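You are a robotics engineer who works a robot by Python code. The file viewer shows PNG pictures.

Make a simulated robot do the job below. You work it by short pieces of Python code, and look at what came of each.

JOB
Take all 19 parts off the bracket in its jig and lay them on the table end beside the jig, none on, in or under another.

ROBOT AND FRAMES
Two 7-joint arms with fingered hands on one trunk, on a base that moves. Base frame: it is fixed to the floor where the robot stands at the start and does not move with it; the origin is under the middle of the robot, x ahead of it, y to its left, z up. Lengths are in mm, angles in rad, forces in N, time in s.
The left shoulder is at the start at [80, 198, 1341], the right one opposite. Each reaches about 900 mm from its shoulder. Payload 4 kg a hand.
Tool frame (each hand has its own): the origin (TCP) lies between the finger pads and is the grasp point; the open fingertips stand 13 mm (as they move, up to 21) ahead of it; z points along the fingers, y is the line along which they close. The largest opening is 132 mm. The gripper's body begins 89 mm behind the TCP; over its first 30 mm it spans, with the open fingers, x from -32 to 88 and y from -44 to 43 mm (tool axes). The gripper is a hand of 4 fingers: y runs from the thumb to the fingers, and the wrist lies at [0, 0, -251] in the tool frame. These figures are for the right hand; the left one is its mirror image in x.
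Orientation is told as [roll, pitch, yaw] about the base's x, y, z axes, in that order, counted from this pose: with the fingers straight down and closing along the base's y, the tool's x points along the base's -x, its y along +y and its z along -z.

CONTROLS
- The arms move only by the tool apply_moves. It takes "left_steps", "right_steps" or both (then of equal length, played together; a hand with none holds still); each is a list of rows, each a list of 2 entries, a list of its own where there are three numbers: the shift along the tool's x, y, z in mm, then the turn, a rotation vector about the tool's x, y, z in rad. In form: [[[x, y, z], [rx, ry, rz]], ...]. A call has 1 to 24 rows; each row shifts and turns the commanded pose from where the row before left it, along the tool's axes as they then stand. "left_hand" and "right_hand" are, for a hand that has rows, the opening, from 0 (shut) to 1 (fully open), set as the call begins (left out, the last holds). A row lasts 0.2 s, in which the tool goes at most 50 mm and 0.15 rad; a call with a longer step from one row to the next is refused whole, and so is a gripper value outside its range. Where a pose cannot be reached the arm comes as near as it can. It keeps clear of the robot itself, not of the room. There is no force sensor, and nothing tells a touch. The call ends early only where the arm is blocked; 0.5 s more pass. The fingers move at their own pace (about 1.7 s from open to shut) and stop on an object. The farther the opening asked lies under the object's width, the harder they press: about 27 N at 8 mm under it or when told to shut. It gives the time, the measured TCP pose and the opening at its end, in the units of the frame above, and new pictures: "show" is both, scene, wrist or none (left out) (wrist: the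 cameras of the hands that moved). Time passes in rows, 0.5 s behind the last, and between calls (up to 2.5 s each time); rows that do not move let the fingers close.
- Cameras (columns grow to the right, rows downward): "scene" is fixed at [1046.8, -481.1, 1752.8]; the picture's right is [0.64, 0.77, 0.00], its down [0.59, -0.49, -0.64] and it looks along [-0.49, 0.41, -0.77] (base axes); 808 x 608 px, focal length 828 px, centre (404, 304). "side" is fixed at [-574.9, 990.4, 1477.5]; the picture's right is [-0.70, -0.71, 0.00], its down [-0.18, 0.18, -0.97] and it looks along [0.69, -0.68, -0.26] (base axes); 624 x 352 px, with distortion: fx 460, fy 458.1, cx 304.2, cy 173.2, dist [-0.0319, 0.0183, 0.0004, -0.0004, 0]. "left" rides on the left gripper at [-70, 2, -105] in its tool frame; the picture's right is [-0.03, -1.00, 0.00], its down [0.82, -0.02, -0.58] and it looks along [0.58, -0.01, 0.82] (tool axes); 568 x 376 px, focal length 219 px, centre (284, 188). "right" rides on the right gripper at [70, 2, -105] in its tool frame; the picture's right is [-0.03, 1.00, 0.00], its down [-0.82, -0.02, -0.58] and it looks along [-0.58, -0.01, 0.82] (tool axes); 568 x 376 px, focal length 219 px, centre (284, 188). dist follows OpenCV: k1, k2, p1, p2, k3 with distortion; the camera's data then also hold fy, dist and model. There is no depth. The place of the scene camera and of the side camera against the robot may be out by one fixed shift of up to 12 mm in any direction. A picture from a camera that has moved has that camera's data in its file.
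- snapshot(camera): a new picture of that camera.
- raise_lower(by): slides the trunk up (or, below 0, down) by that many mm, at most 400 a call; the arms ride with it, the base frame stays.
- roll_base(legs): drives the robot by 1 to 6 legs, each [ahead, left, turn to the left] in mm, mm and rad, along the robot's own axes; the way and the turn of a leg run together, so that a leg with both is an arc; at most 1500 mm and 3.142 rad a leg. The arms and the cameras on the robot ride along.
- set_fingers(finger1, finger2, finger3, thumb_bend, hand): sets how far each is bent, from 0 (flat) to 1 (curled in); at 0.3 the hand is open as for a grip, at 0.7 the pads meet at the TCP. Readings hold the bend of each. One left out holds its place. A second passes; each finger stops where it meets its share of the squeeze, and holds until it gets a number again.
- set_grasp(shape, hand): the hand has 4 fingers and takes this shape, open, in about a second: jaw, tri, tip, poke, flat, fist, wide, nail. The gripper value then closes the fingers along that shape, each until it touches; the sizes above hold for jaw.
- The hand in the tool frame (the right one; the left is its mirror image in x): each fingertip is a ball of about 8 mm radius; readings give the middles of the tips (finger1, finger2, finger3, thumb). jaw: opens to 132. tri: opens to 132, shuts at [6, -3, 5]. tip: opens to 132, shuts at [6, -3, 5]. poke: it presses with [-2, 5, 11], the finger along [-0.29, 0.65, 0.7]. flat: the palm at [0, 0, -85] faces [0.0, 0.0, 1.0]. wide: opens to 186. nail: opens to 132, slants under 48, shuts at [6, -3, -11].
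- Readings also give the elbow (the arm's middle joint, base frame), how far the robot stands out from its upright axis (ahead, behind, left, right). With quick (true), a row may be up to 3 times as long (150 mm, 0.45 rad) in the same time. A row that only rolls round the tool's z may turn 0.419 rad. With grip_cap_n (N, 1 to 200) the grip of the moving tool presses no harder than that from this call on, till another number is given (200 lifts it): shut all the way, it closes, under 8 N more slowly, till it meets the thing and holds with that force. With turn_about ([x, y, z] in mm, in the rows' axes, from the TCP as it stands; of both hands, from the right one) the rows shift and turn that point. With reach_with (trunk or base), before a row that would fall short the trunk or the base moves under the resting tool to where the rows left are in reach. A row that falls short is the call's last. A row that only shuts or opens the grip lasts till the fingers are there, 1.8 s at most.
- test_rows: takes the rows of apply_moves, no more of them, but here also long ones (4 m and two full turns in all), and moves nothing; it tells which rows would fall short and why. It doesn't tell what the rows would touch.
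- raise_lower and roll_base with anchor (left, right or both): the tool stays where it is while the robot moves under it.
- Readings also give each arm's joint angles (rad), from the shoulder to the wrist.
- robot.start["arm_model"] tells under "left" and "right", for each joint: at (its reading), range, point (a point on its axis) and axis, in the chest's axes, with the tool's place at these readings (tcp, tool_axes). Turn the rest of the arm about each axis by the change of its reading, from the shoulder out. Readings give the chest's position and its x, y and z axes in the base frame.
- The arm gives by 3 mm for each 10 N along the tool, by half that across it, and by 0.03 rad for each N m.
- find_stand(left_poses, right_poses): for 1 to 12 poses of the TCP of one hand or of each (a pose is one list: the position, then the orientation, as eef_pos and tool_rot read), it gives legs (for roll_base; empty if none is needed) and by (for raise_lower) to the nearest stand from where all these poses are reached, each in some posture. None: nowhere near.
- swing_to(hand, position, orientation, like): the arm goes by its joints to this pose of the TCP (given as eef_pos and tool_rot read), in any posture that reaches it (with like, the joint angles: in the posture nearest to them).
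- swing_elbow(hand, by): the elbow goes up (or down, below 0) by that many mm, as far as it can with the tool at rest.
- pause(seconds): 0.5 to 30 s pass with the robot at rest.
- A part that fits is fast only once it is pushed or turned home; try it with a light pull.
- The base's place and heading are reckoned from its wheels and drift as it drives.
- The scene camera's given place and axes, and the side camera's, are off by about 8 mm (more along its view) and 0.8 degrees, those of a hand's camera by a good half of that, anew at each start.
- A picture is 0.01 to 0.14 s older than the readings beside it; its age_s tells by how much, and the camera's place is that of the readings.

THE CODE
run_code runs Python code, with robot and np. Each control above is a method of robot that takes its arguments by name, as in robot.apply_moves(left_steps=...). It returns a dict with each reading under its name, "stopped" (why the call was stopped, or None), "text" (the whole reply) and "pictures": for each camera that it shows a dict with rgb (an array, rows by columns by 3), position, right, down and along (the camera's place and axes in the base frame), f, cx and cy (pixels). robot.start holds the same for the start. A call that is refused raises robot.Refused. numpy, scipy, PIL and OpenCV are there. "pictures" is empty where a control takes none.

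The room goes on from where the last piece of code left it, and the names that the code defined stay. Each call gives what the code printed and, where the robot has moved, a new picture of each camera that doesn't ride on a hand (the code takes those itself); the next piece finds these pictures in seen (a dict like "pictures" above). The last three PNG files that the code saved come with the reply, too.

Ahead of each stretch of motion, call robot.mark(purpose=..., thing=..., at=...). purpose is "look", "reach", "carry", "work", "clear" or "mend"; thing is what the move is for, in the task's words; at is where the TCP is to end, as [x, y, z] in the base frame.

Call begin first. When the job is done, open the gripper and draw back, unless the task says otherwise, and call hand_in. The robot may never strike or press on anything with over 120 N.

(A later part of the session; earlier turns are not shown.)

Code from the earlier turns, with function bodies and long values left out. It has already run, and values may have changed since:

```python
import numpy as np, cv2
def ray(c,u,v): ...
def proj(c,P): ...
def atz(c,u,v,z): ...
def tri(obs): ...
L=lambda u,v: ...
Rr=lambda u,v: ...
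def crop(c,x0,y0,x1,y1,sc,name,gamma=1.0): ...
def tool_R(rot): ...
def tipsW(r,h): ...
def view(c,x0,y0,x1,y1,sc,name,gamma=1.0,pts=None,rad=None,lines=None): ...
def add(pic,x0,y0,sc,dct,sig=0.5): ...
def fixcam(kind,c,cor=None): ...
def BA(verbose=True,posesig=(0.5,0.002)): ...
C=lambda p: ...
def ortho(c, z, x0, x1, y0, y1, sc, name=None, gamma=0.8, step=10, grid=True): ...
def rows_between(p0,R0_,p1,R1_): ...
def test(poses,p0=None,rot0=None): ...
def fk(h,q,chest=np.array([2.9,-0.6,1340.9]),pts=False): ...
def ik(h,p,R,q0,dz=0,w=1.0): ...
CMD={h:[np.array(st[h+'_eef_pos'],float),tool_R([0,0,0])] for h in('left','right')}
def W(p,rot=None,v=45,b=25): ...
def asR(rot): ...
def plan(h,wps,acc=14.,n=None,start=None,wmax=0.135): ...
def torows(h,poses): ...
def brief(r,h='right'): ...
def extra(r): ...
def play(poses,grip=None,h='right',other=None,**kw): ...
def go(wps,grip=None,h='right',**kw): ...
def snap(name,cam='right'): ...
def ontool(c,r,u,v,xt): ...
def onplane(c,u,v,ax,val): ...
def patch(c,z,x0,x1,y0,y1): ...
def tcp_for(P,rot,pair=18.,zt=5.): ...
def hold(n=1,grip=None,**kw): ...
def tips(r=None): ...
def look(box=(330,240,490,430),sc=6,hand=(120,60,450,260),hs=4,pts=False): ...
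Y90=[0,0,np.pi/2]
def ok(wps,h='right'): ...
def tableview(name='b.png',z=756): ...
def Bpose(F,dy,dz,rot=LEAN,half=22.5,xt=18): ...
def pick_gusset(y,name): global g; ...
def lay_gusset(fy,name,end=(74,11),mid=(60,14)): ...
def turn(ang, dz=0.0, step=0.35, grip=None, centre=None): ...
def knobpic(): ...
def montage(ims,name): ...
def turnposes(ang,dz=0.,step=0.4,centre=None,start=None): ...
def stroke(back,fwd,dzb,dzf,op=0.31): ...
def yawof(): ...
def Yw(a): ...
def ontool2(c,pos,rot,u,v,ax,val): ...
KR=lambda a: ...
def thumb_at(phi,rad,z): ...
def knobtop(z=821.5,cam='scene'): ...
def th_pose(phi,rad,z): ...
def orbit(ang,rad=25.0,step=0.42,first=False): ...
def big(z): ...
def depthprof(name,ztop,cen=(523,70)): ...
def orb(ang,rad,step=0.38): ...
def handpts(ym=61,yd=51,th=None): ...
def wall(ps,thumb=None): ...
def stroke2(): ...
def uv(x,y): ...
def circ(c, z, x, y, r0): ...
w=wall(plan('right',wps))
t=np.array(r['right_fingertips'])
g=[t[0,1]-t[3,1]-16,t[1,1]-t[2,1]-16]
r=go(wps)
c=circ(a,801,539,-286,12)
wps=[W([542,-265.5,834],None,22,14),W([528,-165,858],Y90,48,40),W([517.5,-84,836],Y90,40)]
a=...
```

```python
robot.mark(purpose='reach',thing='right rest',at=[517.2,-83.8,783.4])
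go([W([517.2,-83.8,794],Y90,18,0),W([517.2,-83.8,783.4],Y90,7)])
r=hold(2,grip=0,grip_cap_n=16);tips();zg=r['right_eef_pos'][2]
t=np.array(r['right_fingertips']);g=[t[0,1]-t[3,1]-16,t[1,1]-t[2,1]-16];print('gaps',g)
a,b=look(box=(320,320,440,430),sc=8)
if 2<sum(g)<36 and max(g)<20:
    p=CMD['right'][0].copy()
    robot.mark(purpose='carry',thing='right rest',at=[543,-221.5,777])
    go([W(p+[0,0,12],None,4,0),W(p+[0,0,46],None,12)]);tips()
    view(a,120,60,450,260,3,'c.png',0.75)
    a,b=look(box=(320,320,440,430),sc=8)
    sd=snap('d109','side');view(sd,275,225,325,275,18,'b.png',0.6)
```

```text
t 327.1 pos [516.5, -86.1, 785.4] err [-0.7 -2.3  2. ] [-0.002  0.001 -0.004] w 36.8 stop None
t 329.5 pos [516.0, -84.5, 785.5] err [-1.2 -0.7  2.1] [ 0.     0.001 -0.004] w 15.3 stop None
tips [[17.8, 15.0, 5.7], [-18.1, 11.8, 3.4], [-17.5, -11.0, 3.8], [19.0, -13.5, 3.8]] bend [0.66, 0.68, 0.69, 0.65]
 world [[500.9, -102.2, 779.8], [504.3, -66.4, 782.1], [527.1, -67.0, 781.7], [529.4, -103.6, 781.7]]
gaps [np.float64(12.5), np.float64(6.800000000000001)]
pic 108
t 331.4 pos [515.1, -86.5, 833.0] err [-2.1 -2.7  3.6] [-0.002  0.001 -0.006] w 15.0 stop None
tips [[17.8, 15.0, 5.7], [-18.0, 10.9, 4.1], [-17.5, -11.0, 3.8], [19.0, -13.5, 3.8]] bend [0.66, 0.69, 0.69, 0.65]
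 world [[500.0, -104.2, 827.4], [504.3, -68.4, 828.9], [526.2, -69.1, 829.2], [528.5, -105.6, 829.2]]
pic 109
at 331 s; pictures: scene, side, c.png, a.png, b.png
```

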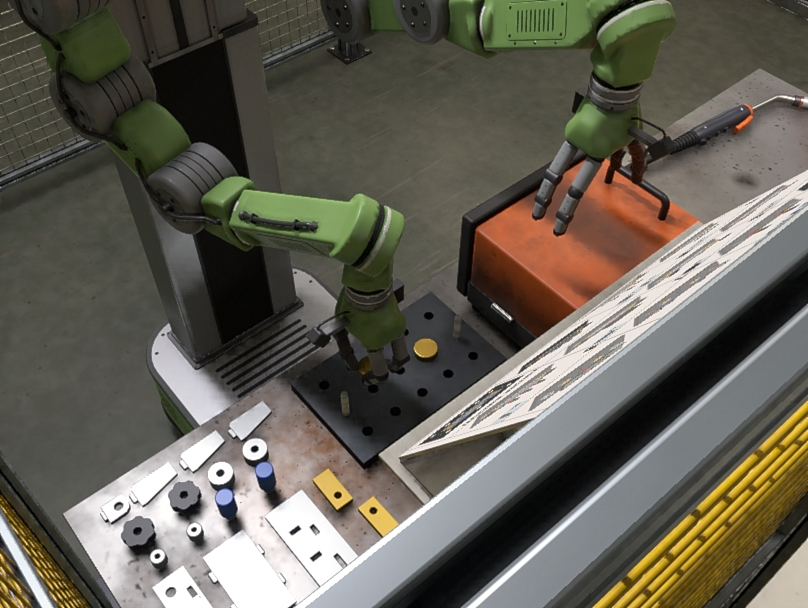

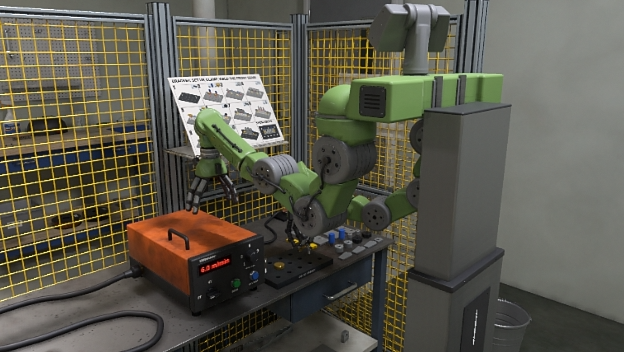

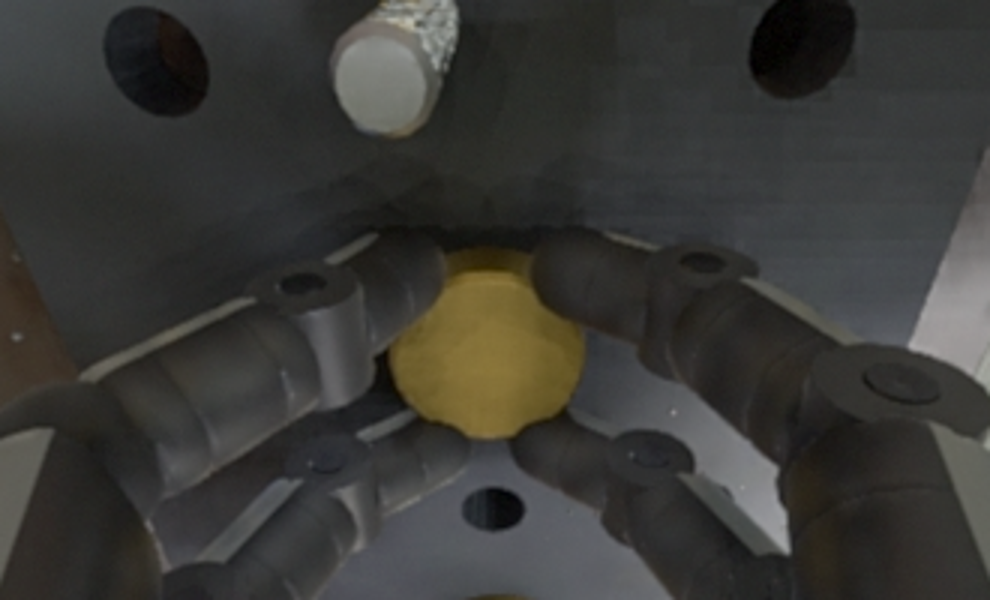

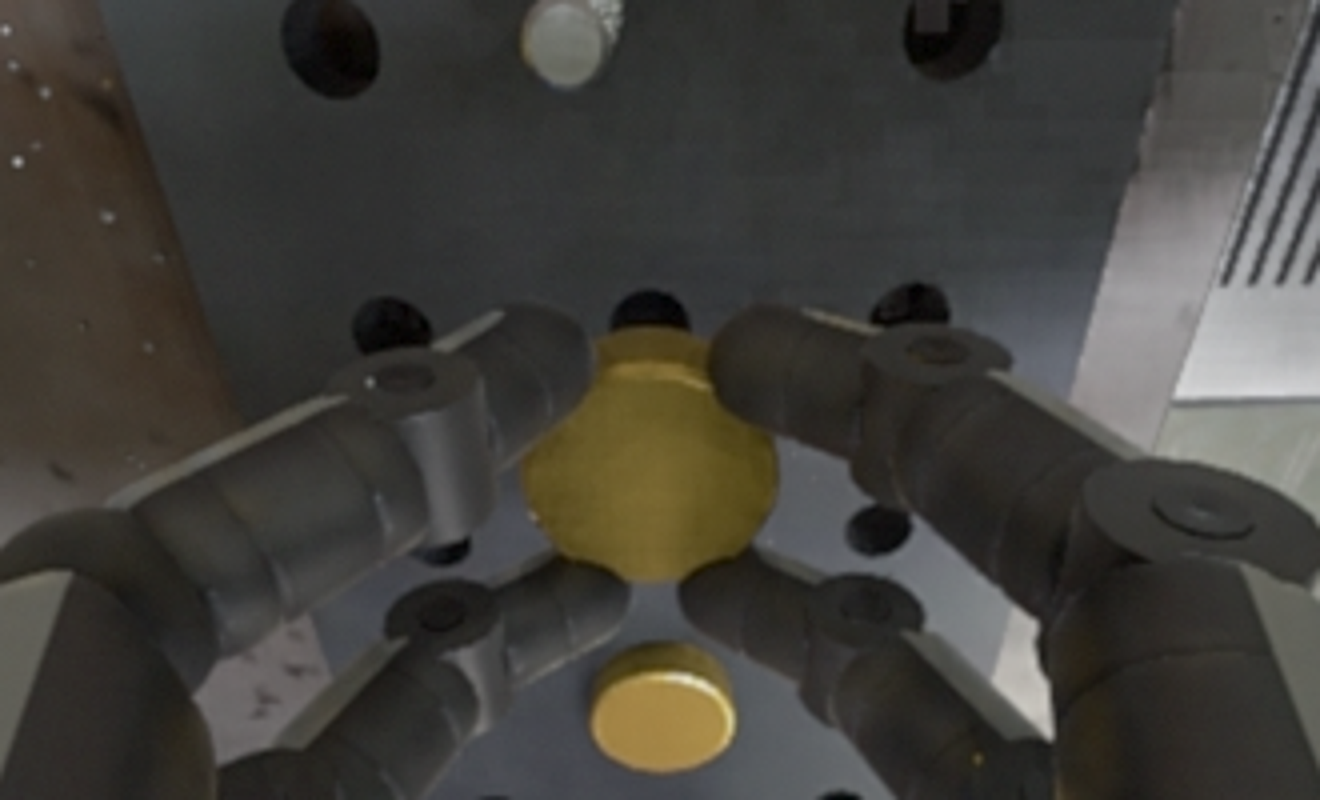

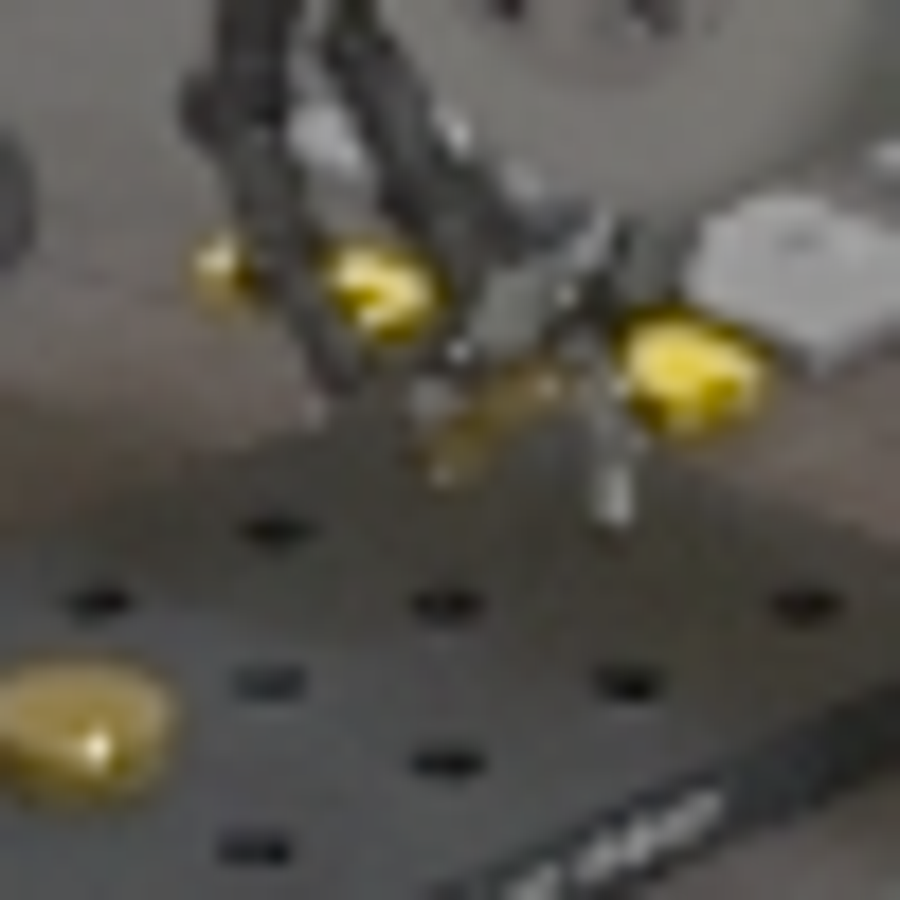

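```python
wps=[W([521,-96,860],Y90,35,14),W([538,-185,858],Y90,45,30),W([543,-220.5,822],Y90,40,14),W([543,-221.5,790],Y90,22,0),W([543,-221.5,777.8],Y90,5)]
ps=plan('right',wps);print(np.round([q[0] for q in ps]))
assert ok(wps)
robot.mark(purpose='carry',thing='right rest',at=[543,-221.5,777.8])
r=go(wps);tips()
a,b=look(box=(260,420,360,510),sc=10)
```

```text
[[ 518.  -88.  839.]
 [ 522. -101.  858.]
 [ 529. -139.  859.]
 [ 537. -181.  854.]
 [ 541. -210.  833.]
 [ 543. -221.  812.]
 [ 543. -221.  794.]
 [ 543. -222.  788.]
 [ 543. -222.  783.]
 [ 543. -222.  778.]]
every row is in reach
t 334.6 pos [541.3, -224.3, 779.8] err [-1.7 -2.8  2. ] [-0.002  0.001 -0.006] w 14.9 stop None
tips [[18.1, 14.7, 3.5], [-18.0, 10.9, 4.1], [-17.8, -9.6, 4.1], [19.0, -13.5, 3.8]] bend [0.66, 0.69, 0.69, 0.65]
 world [[526.5, -242.3, 776.4], [530.5, -206.2, 775.7], [551.0, -206.6, 775.7], [554.7, -243.4, 776.0]]
pic 110
at 335 s; pictures: scene, side, a.png, b.png
```

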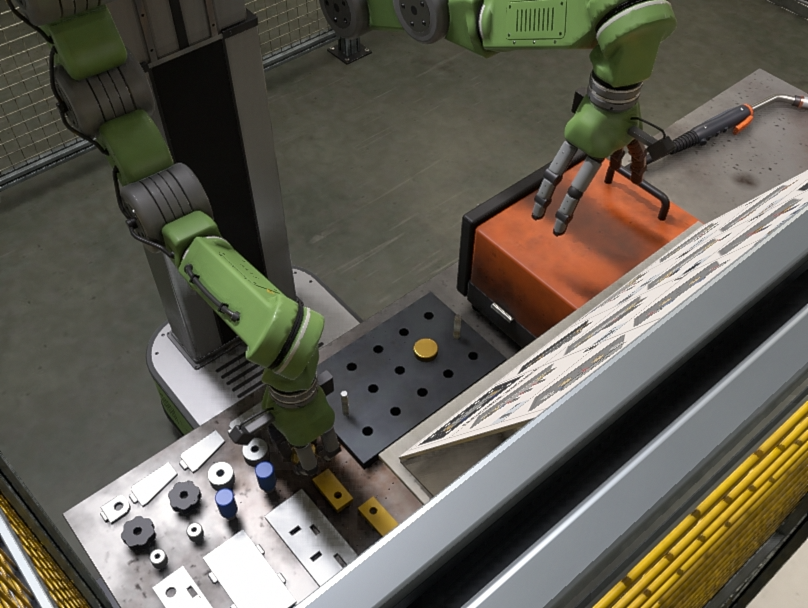

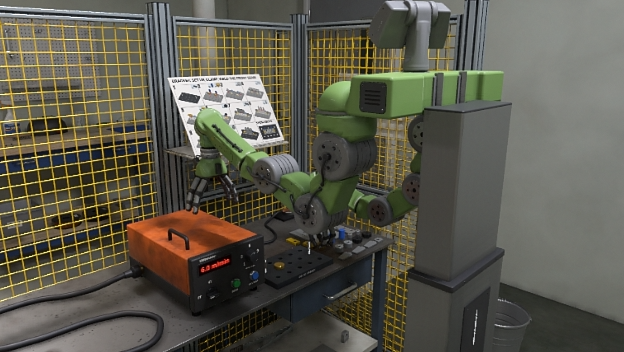

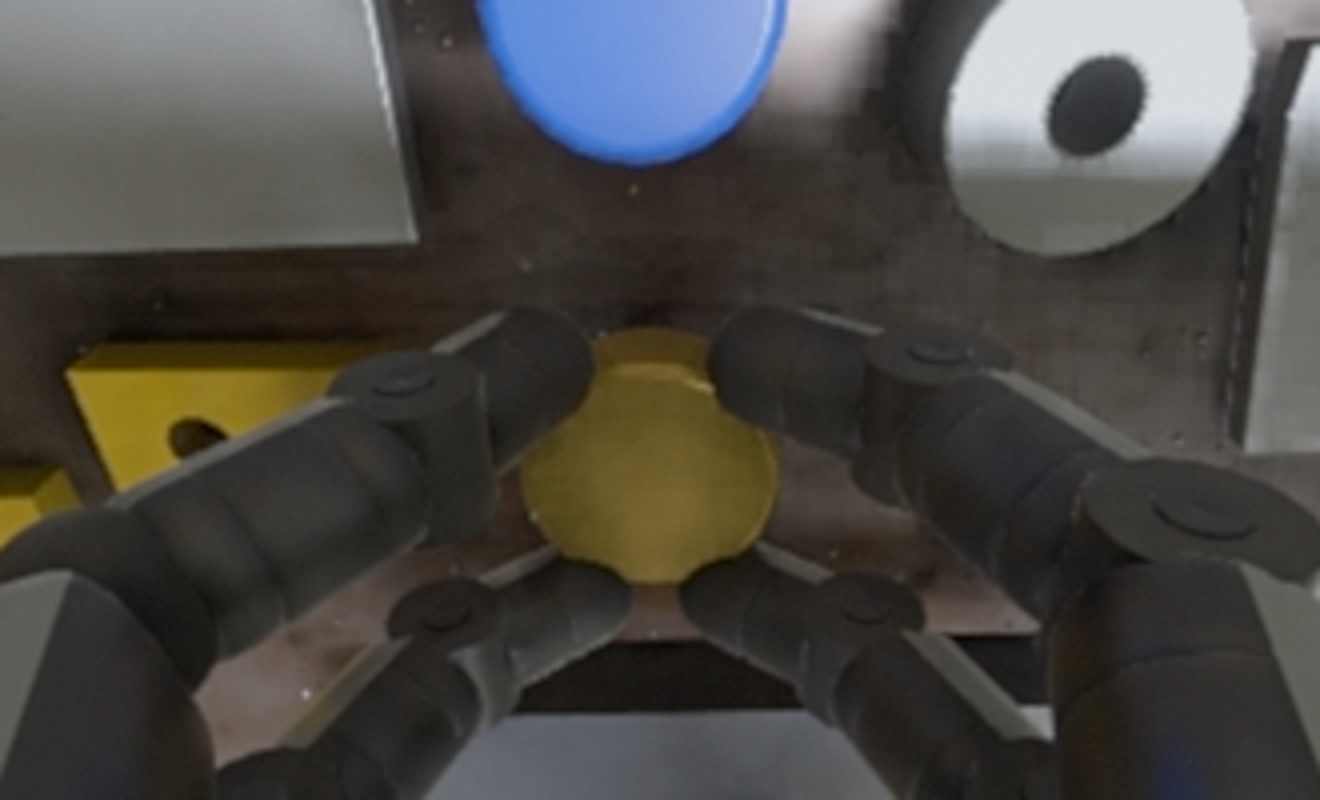

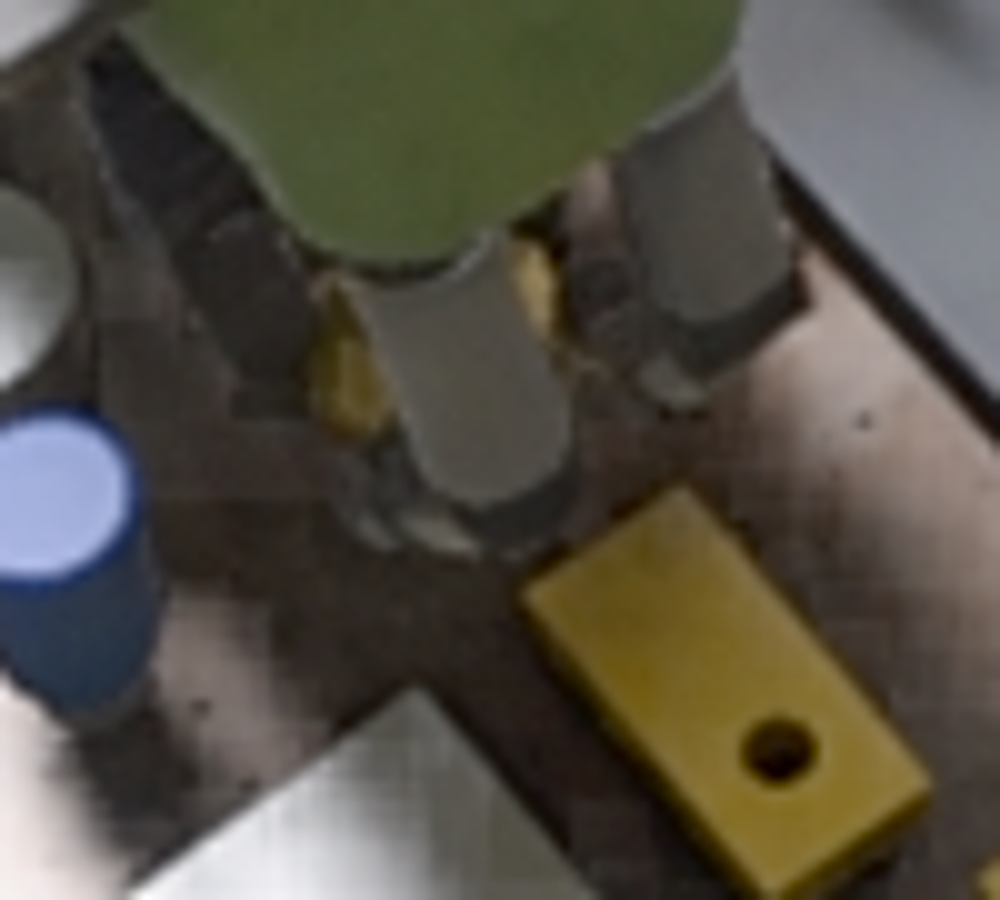

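```python
robot.mark(purpose='clear',thing='right rest',at=[543,-221.5,820])
hold(1,grip=0.26)
a,b=look(box=None);view(a,120,60,450,260,3,'c.png',0.75)
c=circ(a,777,539,-224,18);print(c)
assert abs(c[0]-539)<4 and abs(c[1]+224)<4
wps=[W([543,-221.5,838],None,28,20),W([530,-140,858],Y90,48,35),W([517.3,16,836],Y90,48)]
print(np.round([q[0] for q in plan('right',wps)]))
if ok(wps):
    robot.mark(purpose='reach',thing='left rest',at=[517.3,16,836])
    go(wps)
    a,b=look(box=None,pts=True);tips()
    tableview('b.png');print(circ(a,782,514,14,17.5))
```

```text
t 336.1 pos [541.1, -223.9, 779.9] err [-1.9 -2.4  2.1] [-0.002  0.001 -0.004] w 34.2 stop None
pic 111
[ 539.2 -225.4   17.3]
[[ 543. -222.  788.]
 [ 543. -222.  811.]
 [ 542. -215.  836.]
 [ 537. -183.  847.]
 [ 531. -140.  855.]
 [ 526.  -94.  852.]
 [ 523.  -50.  845.]
 [ 520.  -15.  840.]
 [ 518.    7.  837.]
 [ 517.   16.  836.]]
every row is in reach
t 339.0 pos [515.5, 14.7, 836.9] err [-1.8 -1.3  0.9] [-0.002  0.001 -0.004] w 34.2 stop None
pic 112
tips [[17.8, 24.5, 5.3], [-17.7, 25.5, 5.3], [-18.1, -25.5, 4.3], [19.7, -24.6, 4.2]] bend [0.6, 0.6, 0.59, 0.6]
 world [[490.9, -3.0, 831.7], [490.1, 32.5, 831.6], [541.1, 32.7, 832.5], [540.0, -5.1, 832.7]]
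[514.2  13.   17.8]
at 339 s; pictures: scene, side, c.png, a.png, b.png
```

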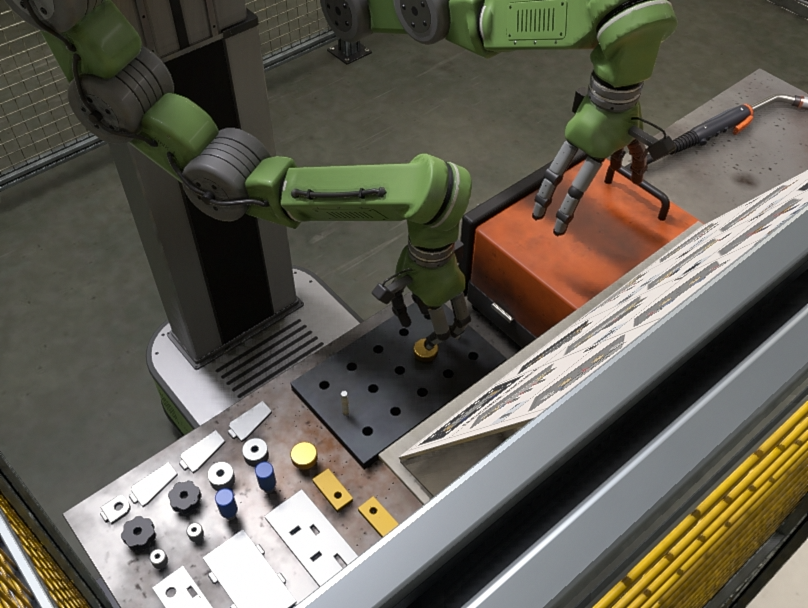

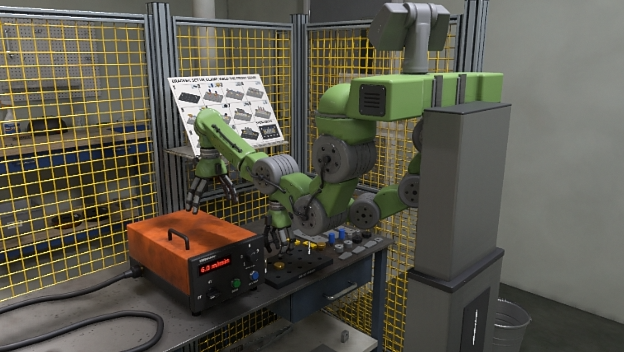

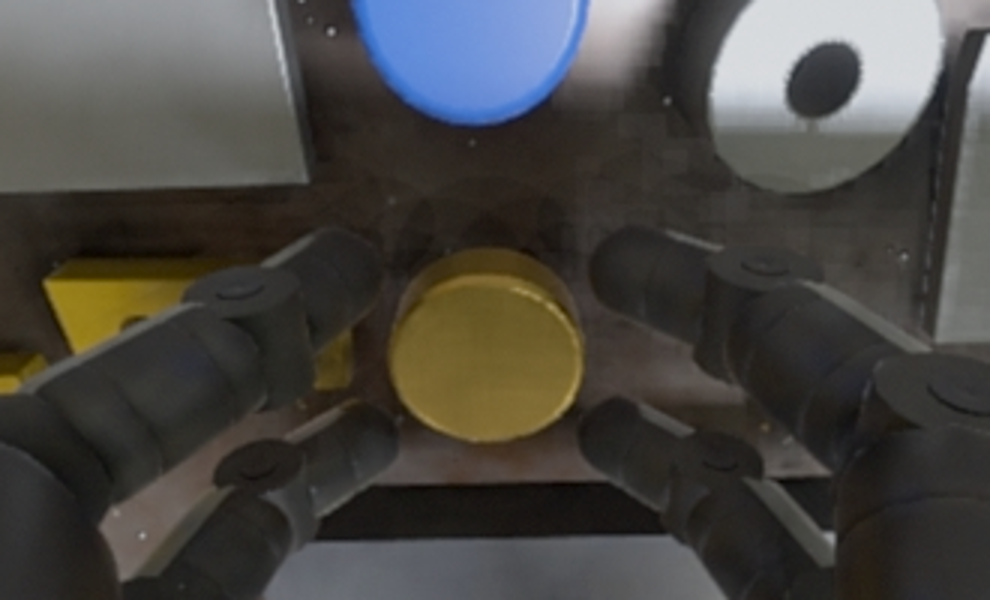

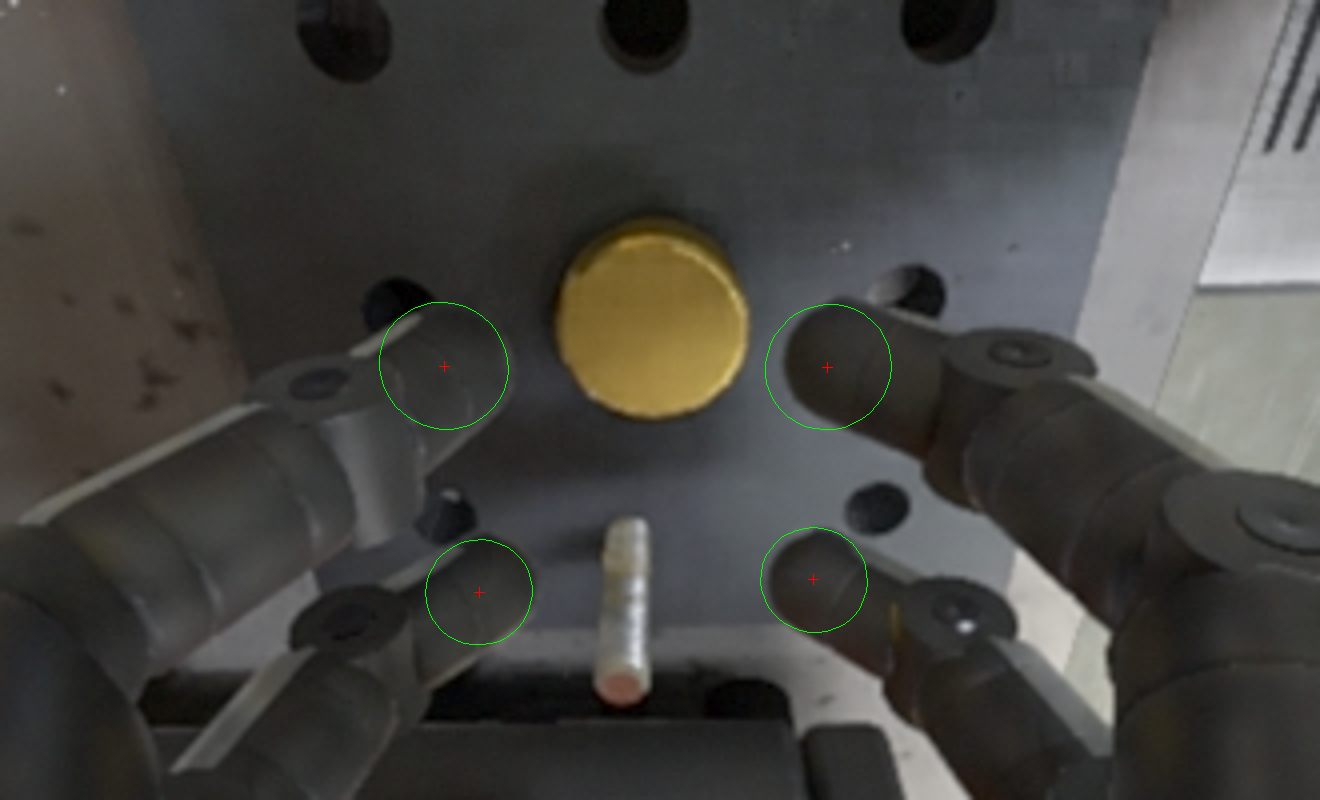

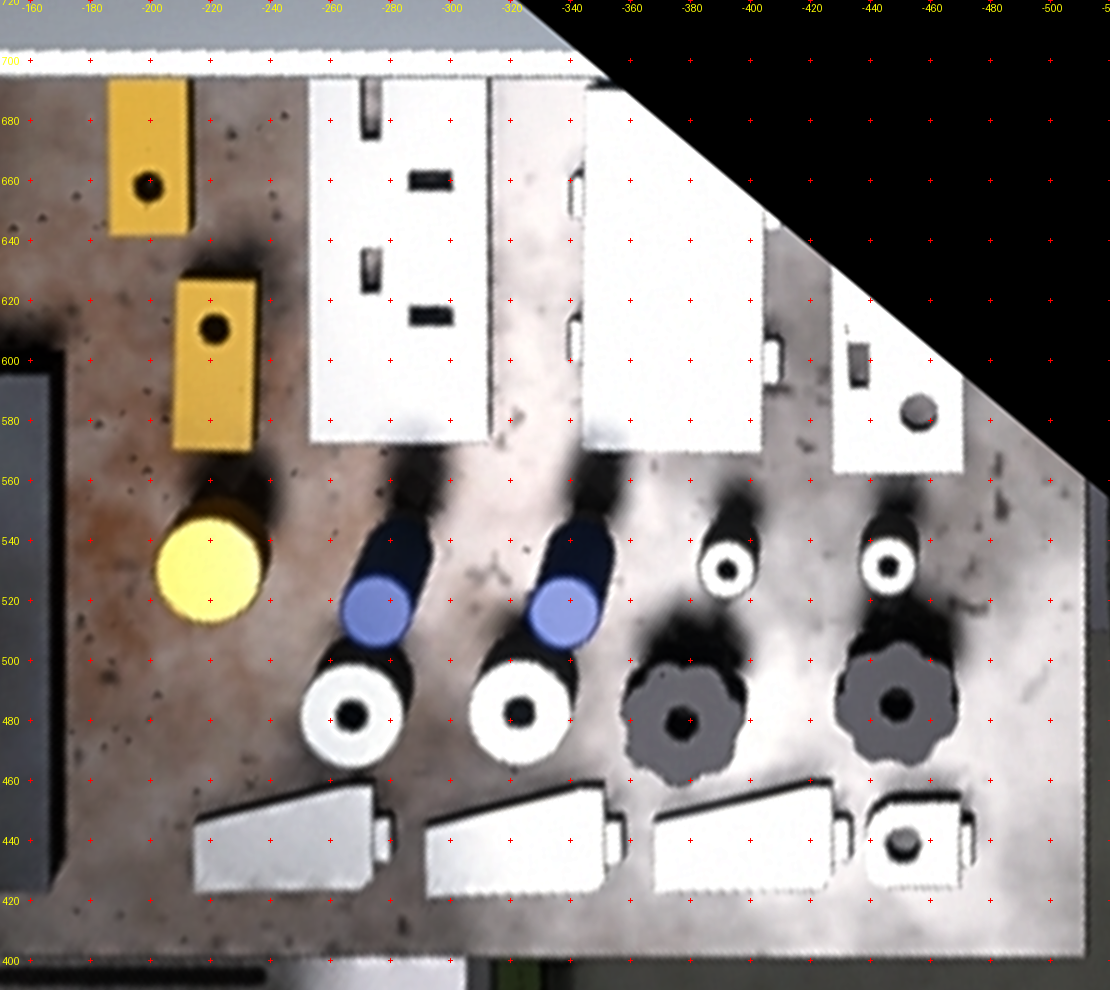

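```python
robot.mark(purpose='reach',thing='left rest',at=[517.3,16,783.2])
go([W([517.3,16,794],Y90,18,0),W([517.3,16,783.2],Y90,7)])
r=hold(2,grip=0);tips();zg=r['right_eef_pos'][2]
t=np.array(r['right_fingertips']);g=[t[0,1]-t[3,1]-16,t[1,1]-t[2,1]-16];print('gaps',g)
a,b=look(box=(380,290,500,400),sc=8)
if 2<sum(g)<36 and max(g)<20:
    p=CMD['right'][0].copy()
    robot.mark(purpose='carry',thing='left rest',at=[484.8,-211.3,777.5])
    go([W(p+[0,0,12],None,4,0),W(p+[0,0,38],None,12)]);tips()
    view(a,120,60,450,260,3,'c.png',0.75)
    a,b=look(box=(380,290,500,400),sc=8)
```

```text
t 340.3 pos [516.6, 14.4, 784.8] err [-0.7 -1.6  1.6] [-0.002  0.003 -0.004] w 34.2 stop None
t 341.8 pos [516.1, 14.1, 784.2] err [-1.2 -1.9  1. ] [-0.002  0.003 -0.004] w 14.2 stop None
tips [[18.1, 13.1, 4.0], [-17.6, 15.1, 4.6], [-17.8, -15.5, 5.3], [19.8, -9.8, 3.8]] bend [0.68, 0.66, 0.66, 0.67]
 world [[502.9, -4.0, 780.3], [501.1, 31.7, 779.6], [531.7, 31.8, 778.8], [525.8, -5.7, 780.4]]
gaps [np.float64(6.899999999999999), np.float64(14.600000000000001)]
pic 113
t 343.5 pos [515.5, 13.2, 821.5] err [-1.8 -2.8  0.3] [-0.002  0.001 -0.004] w 13.4 stop None
tips [[18.2, 11.7, 4.0], [-17.6, 15.1, 4.6], [-17.8, -15.5, 5.3], [19.8, -9.4, 3.4]] bend [0.68, 0.66, 0.66, 0.67]
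 world [[503.7, -5.0, 817.5], [500.5, 30.8, 816.9], [531.1, 30.9, 816.1], [524.8, -6.6, 818.1]]
pic 114
at 344 s; pictures: scene, side, c.png, a.png, b.png
```

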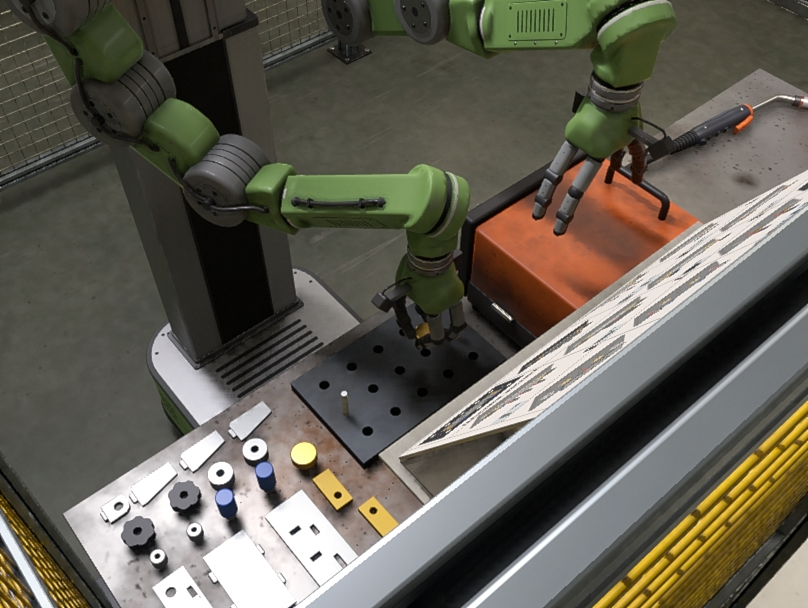

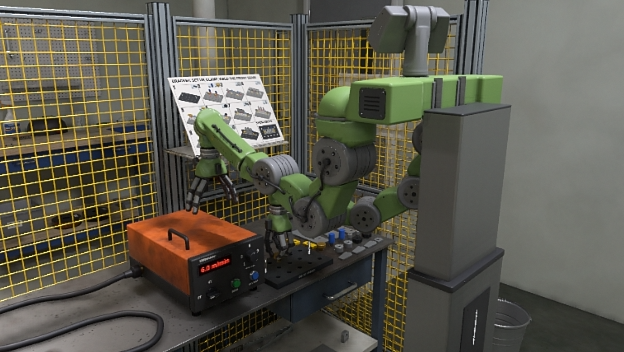

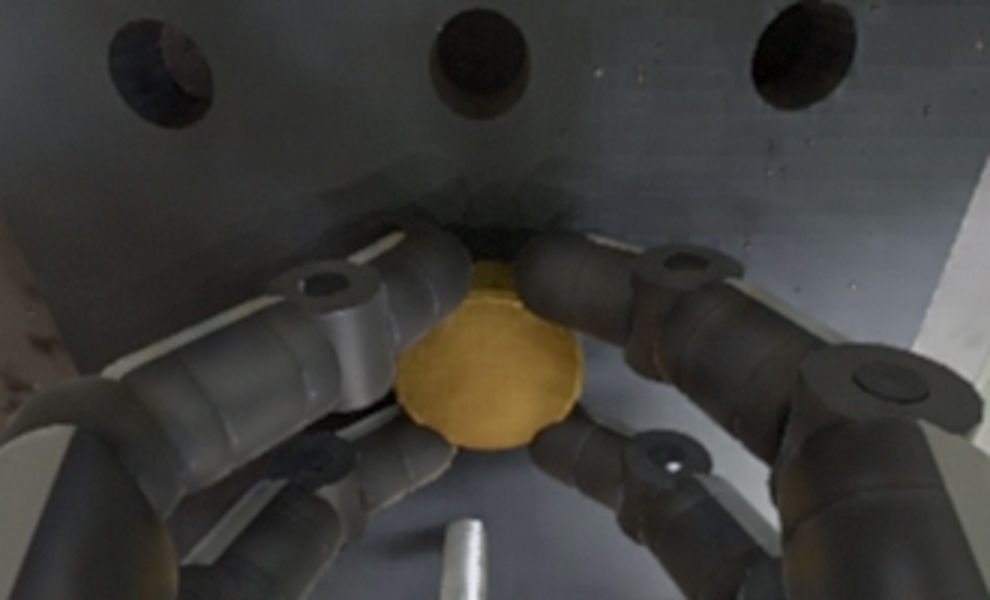

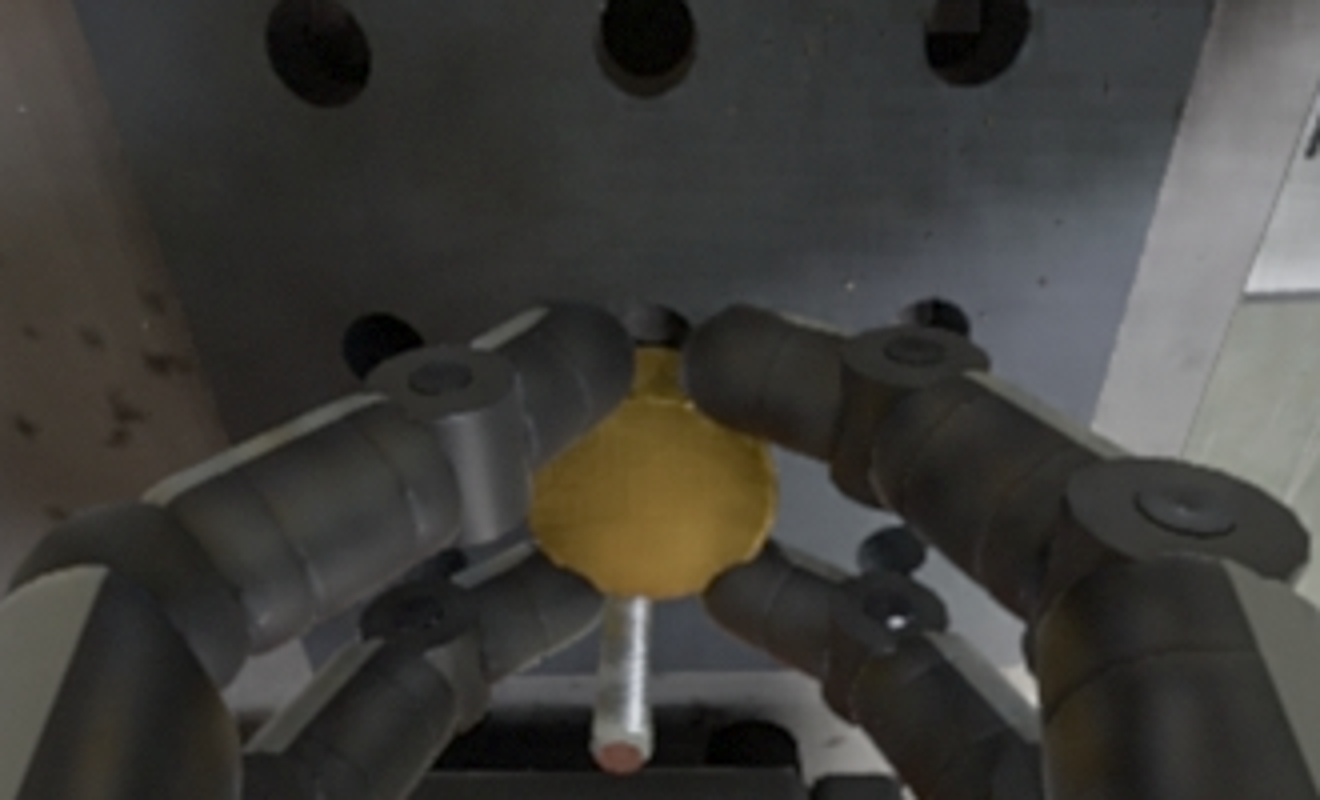

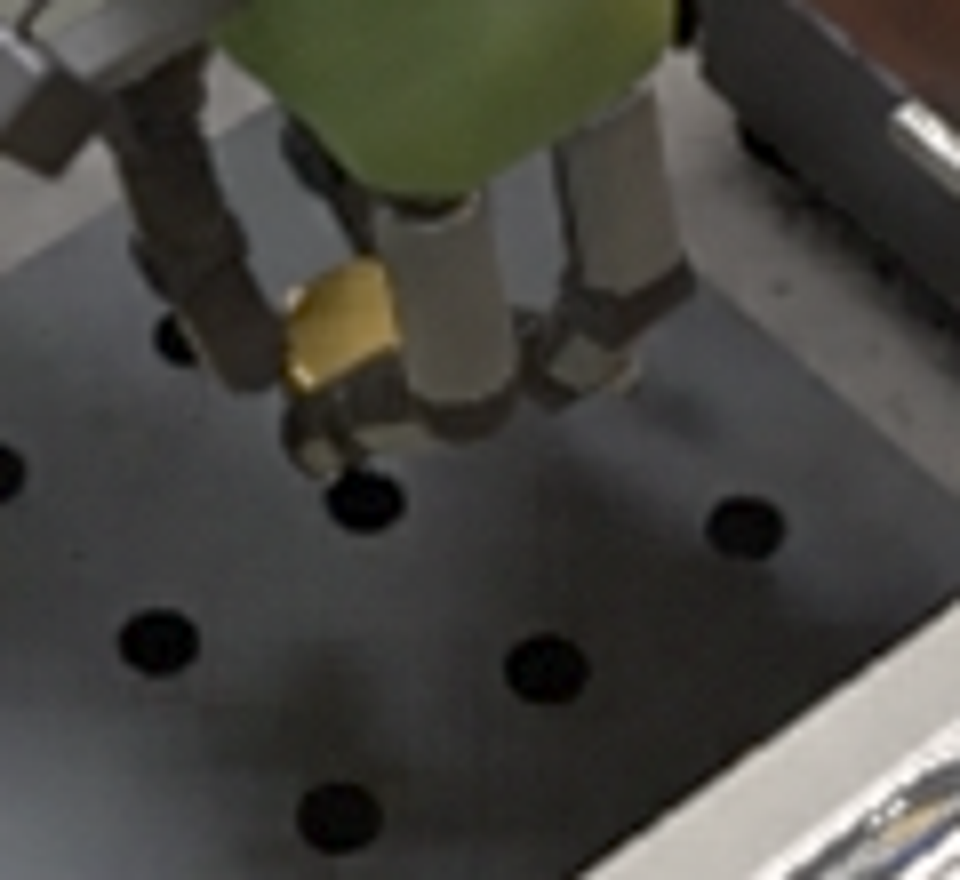

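```python
wps=[W([494,-125,854],Y90,48,45),W([484.8,-210.5,828],Y90,45,18),W([484.8,-212.5,790],Y90,22,0),W([484.8,-212.5,777],Y90,5)]
ps=plan('right',wps);print(np.round([q[0] for q in ps]))
assert ok(wps)
robot.mark(purpose='carry',thing='left rest',at=[484.8,-212.5,777])
r=go(wps);tips()
assert r['right_eef_pos'][2]<783 and r['right_grip_width']>8
robot.mark(purpose='clear',thing='left rest',at=[484.8,-212.5,820])
hold(1,grip=0.25);tips()
a,b=look(box=(230,390,330,480),sc=10)
print(circ(a,777,481,-214,18))
```

```text
[[ 516.    6.  824.]
 [ 512.  -16.  829.]
 [ 506.  -51.  837.]
 [ 499.  -95.  847.]
 [ 493. -140.  847.]
 [ 488. -179.  838.]
 [ 485. -205.  826.]
 [ 485. -212.  807.]
 [ 485. -212.  792.]
 [ 485. -212.  786.]
 [ 485. -212.  782.]
 [ 485. -212.  777.]]
every row is in reach
t 346.4 pos [482.8, -214.5, 779.6] err [-2.  -2.   2.6] [-0.002  0.001 -0.004] w 13.2 stop None
tips [[18.2, 11.7, 4.0], [-17.6, 15.1, 4.6], [-17.8, -15.5, 5.3], [19.8, -9.4, 3.4]] bend [0.68, 0.66, 0.66, 0.67]
 world [[471.0, -232.7, 775.6], [467.8, -196.9, 775.0], [498.4, -196.8, 774.2], [492.1, -234.3, 776.2]]
t 348.3 pos [483.1, -214.5, 778.0] err [-1.7 -2.   1. ] [-0.002  0.001 -0.004] w 33.1 stop None
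tips [[18.1, 25.0, 4.6], [-17.6, 25.3, 4.5], [-17.5, -25.7, 5.1], [17.2, -24.0, 5.1]] bend [0.6, 0.6, 0.6, 0.6]
 world [[458.0, -232.5, 773.5], [457.9, -196.8, 773.5], [508.9, -197.1, 772.8], [507.0, -231.8, 772.9]]
pic 115
[ 481.8 -214.1   18. ]
at 348 s; pictures: scene, side, a.png, b.png
```

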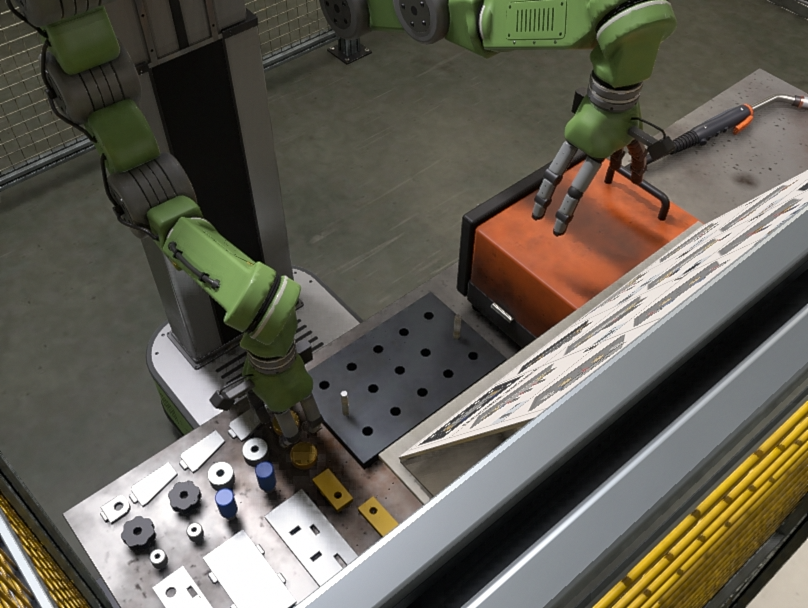

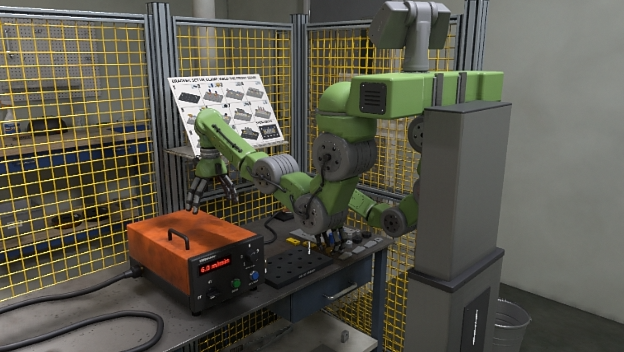

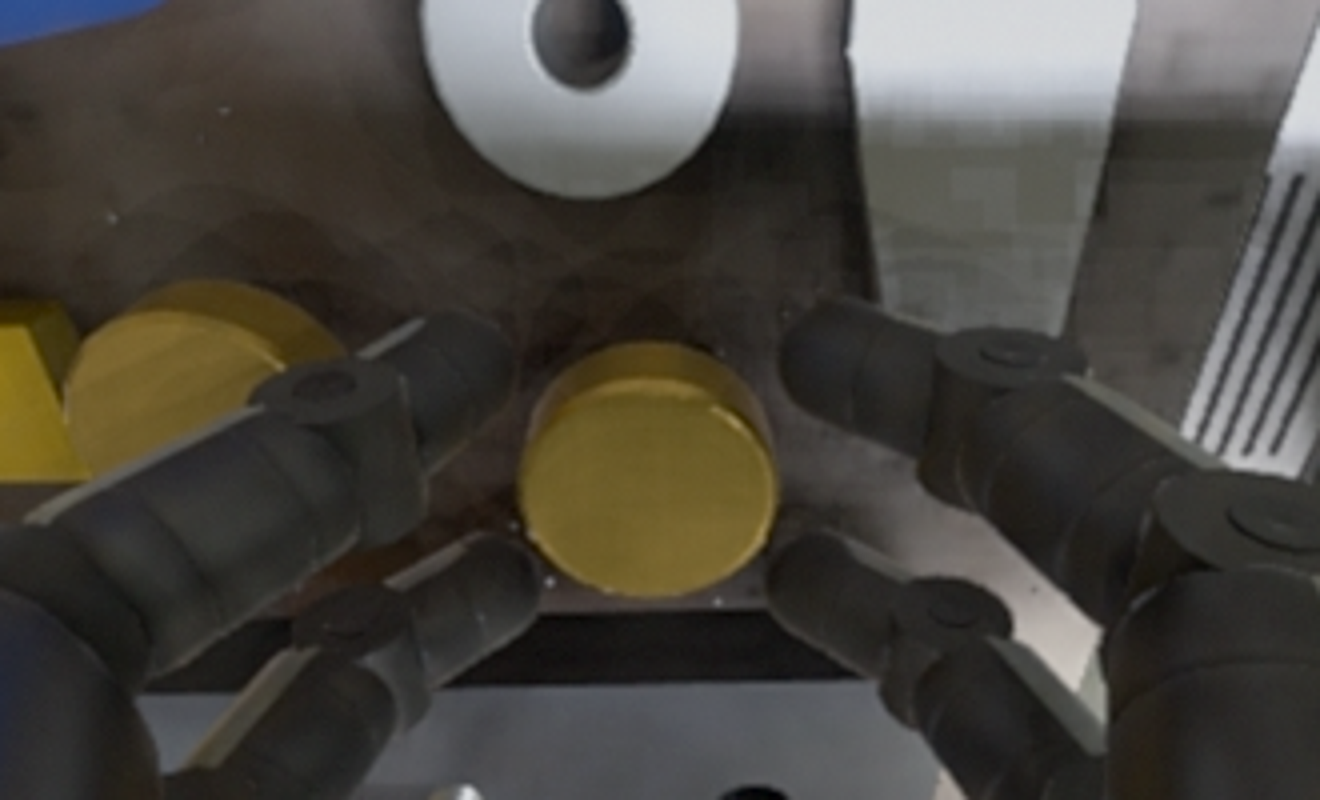

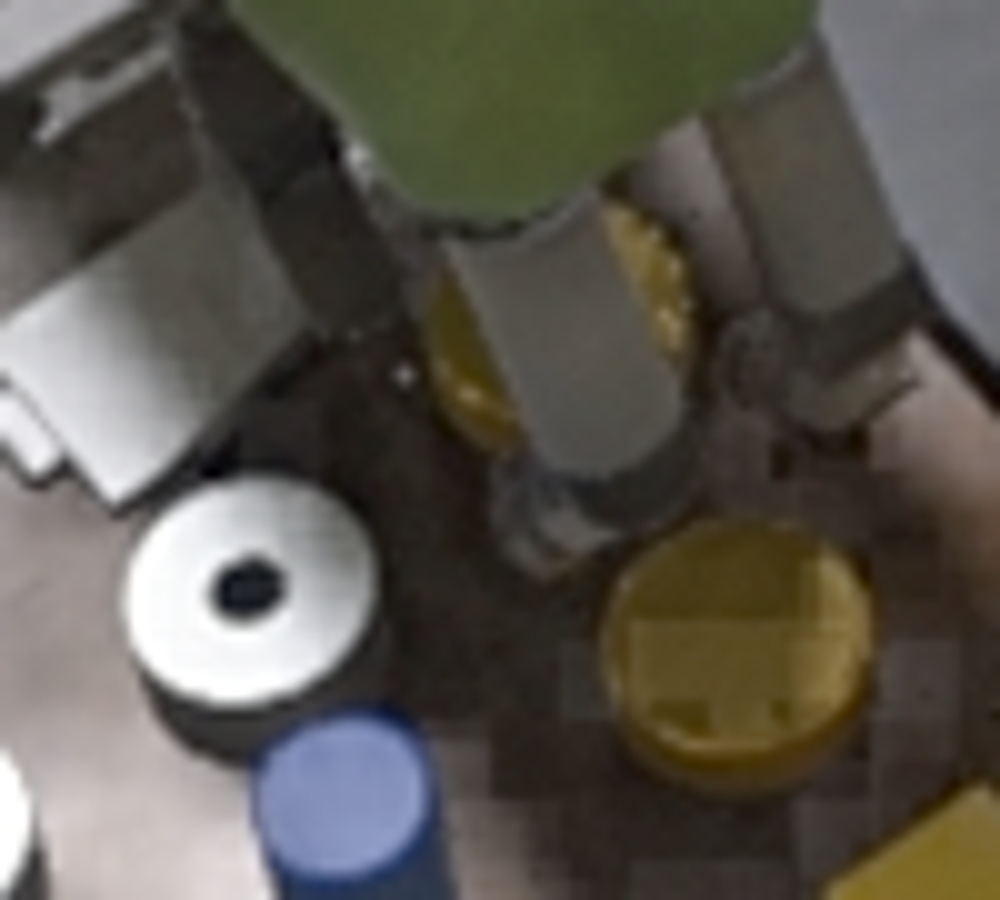

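```python
robot.mark(purpose='clear',thing='left rest',at=[470,-205,950])
go([W([484.8,-212.5,845],None,30)])
wps=[W([470,-205,950],None,40)]
assert ok(wps)
go(wps,grip=1.0)
a,b=look(box=None)
ortho(b,756,390,720,-520,-150,3,'b.png',1.3,step=20)
view(b,50,270,530,608,2.6,'a.png',0.9)
sd=snap('dend','side');view(sd,250,200,400,300,8,'c.png',0.7)
```

```text
t 349.5 pos [484.3, -213.6, 846.9] err [-0.5 -1.1  1.9] [-0.002 -0.001 -0.006] w 33.1 stop None
right hand would fall short: row 6 (row 6: joint 3, 6 at its end (1 is at the shoulder); short by 5.0 mm and 0.0 rad; the last pose is in reach with the trunk moved by 50.0 mm; with reach_with the robot looks for a place from which the rows are in reach)
Traceback (most recent call last):
  File "code103", line 4, in <module>
    assert ok(wps)
           ~~^^^^^
AssertionError
at 349 s; pictures: scene, side
```

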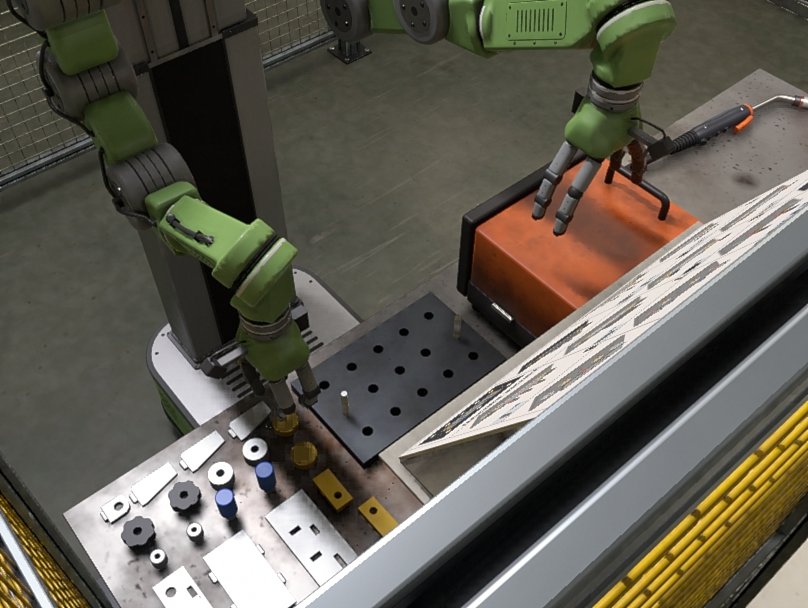

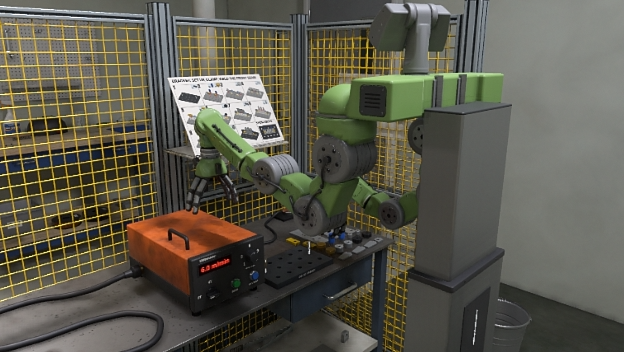

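```python
for tgt in ([484,-205,930],[490,-205,920],[485,-210,905]):
    wps=[W(tgt,None,35)]
    if ok(wps):
        robot.mark(purpose='clear',thing='left rest',at=tgt)
        go(wps,grip=1.0);break
a,b=look(box=None)
ortho(b,756,390,720,-520,-150,3,'b.png',1.3,step=20)
view(b,50,270,530,608,2.6,'a.png',0.9)
sd=snap('dend','side');view(sd,250,200,400,300,8,'c.png',0.7)
```

```text
every row is in reach
t 350.9 pos [481.7, -208.1, 930.1] err [-2.3 -3.1  0.1] [-0.002  0.001 -0.004] w 129.7 stop None
pic 116
at 351 s; pictures: scene, side, b.png, a.png, c.png
```

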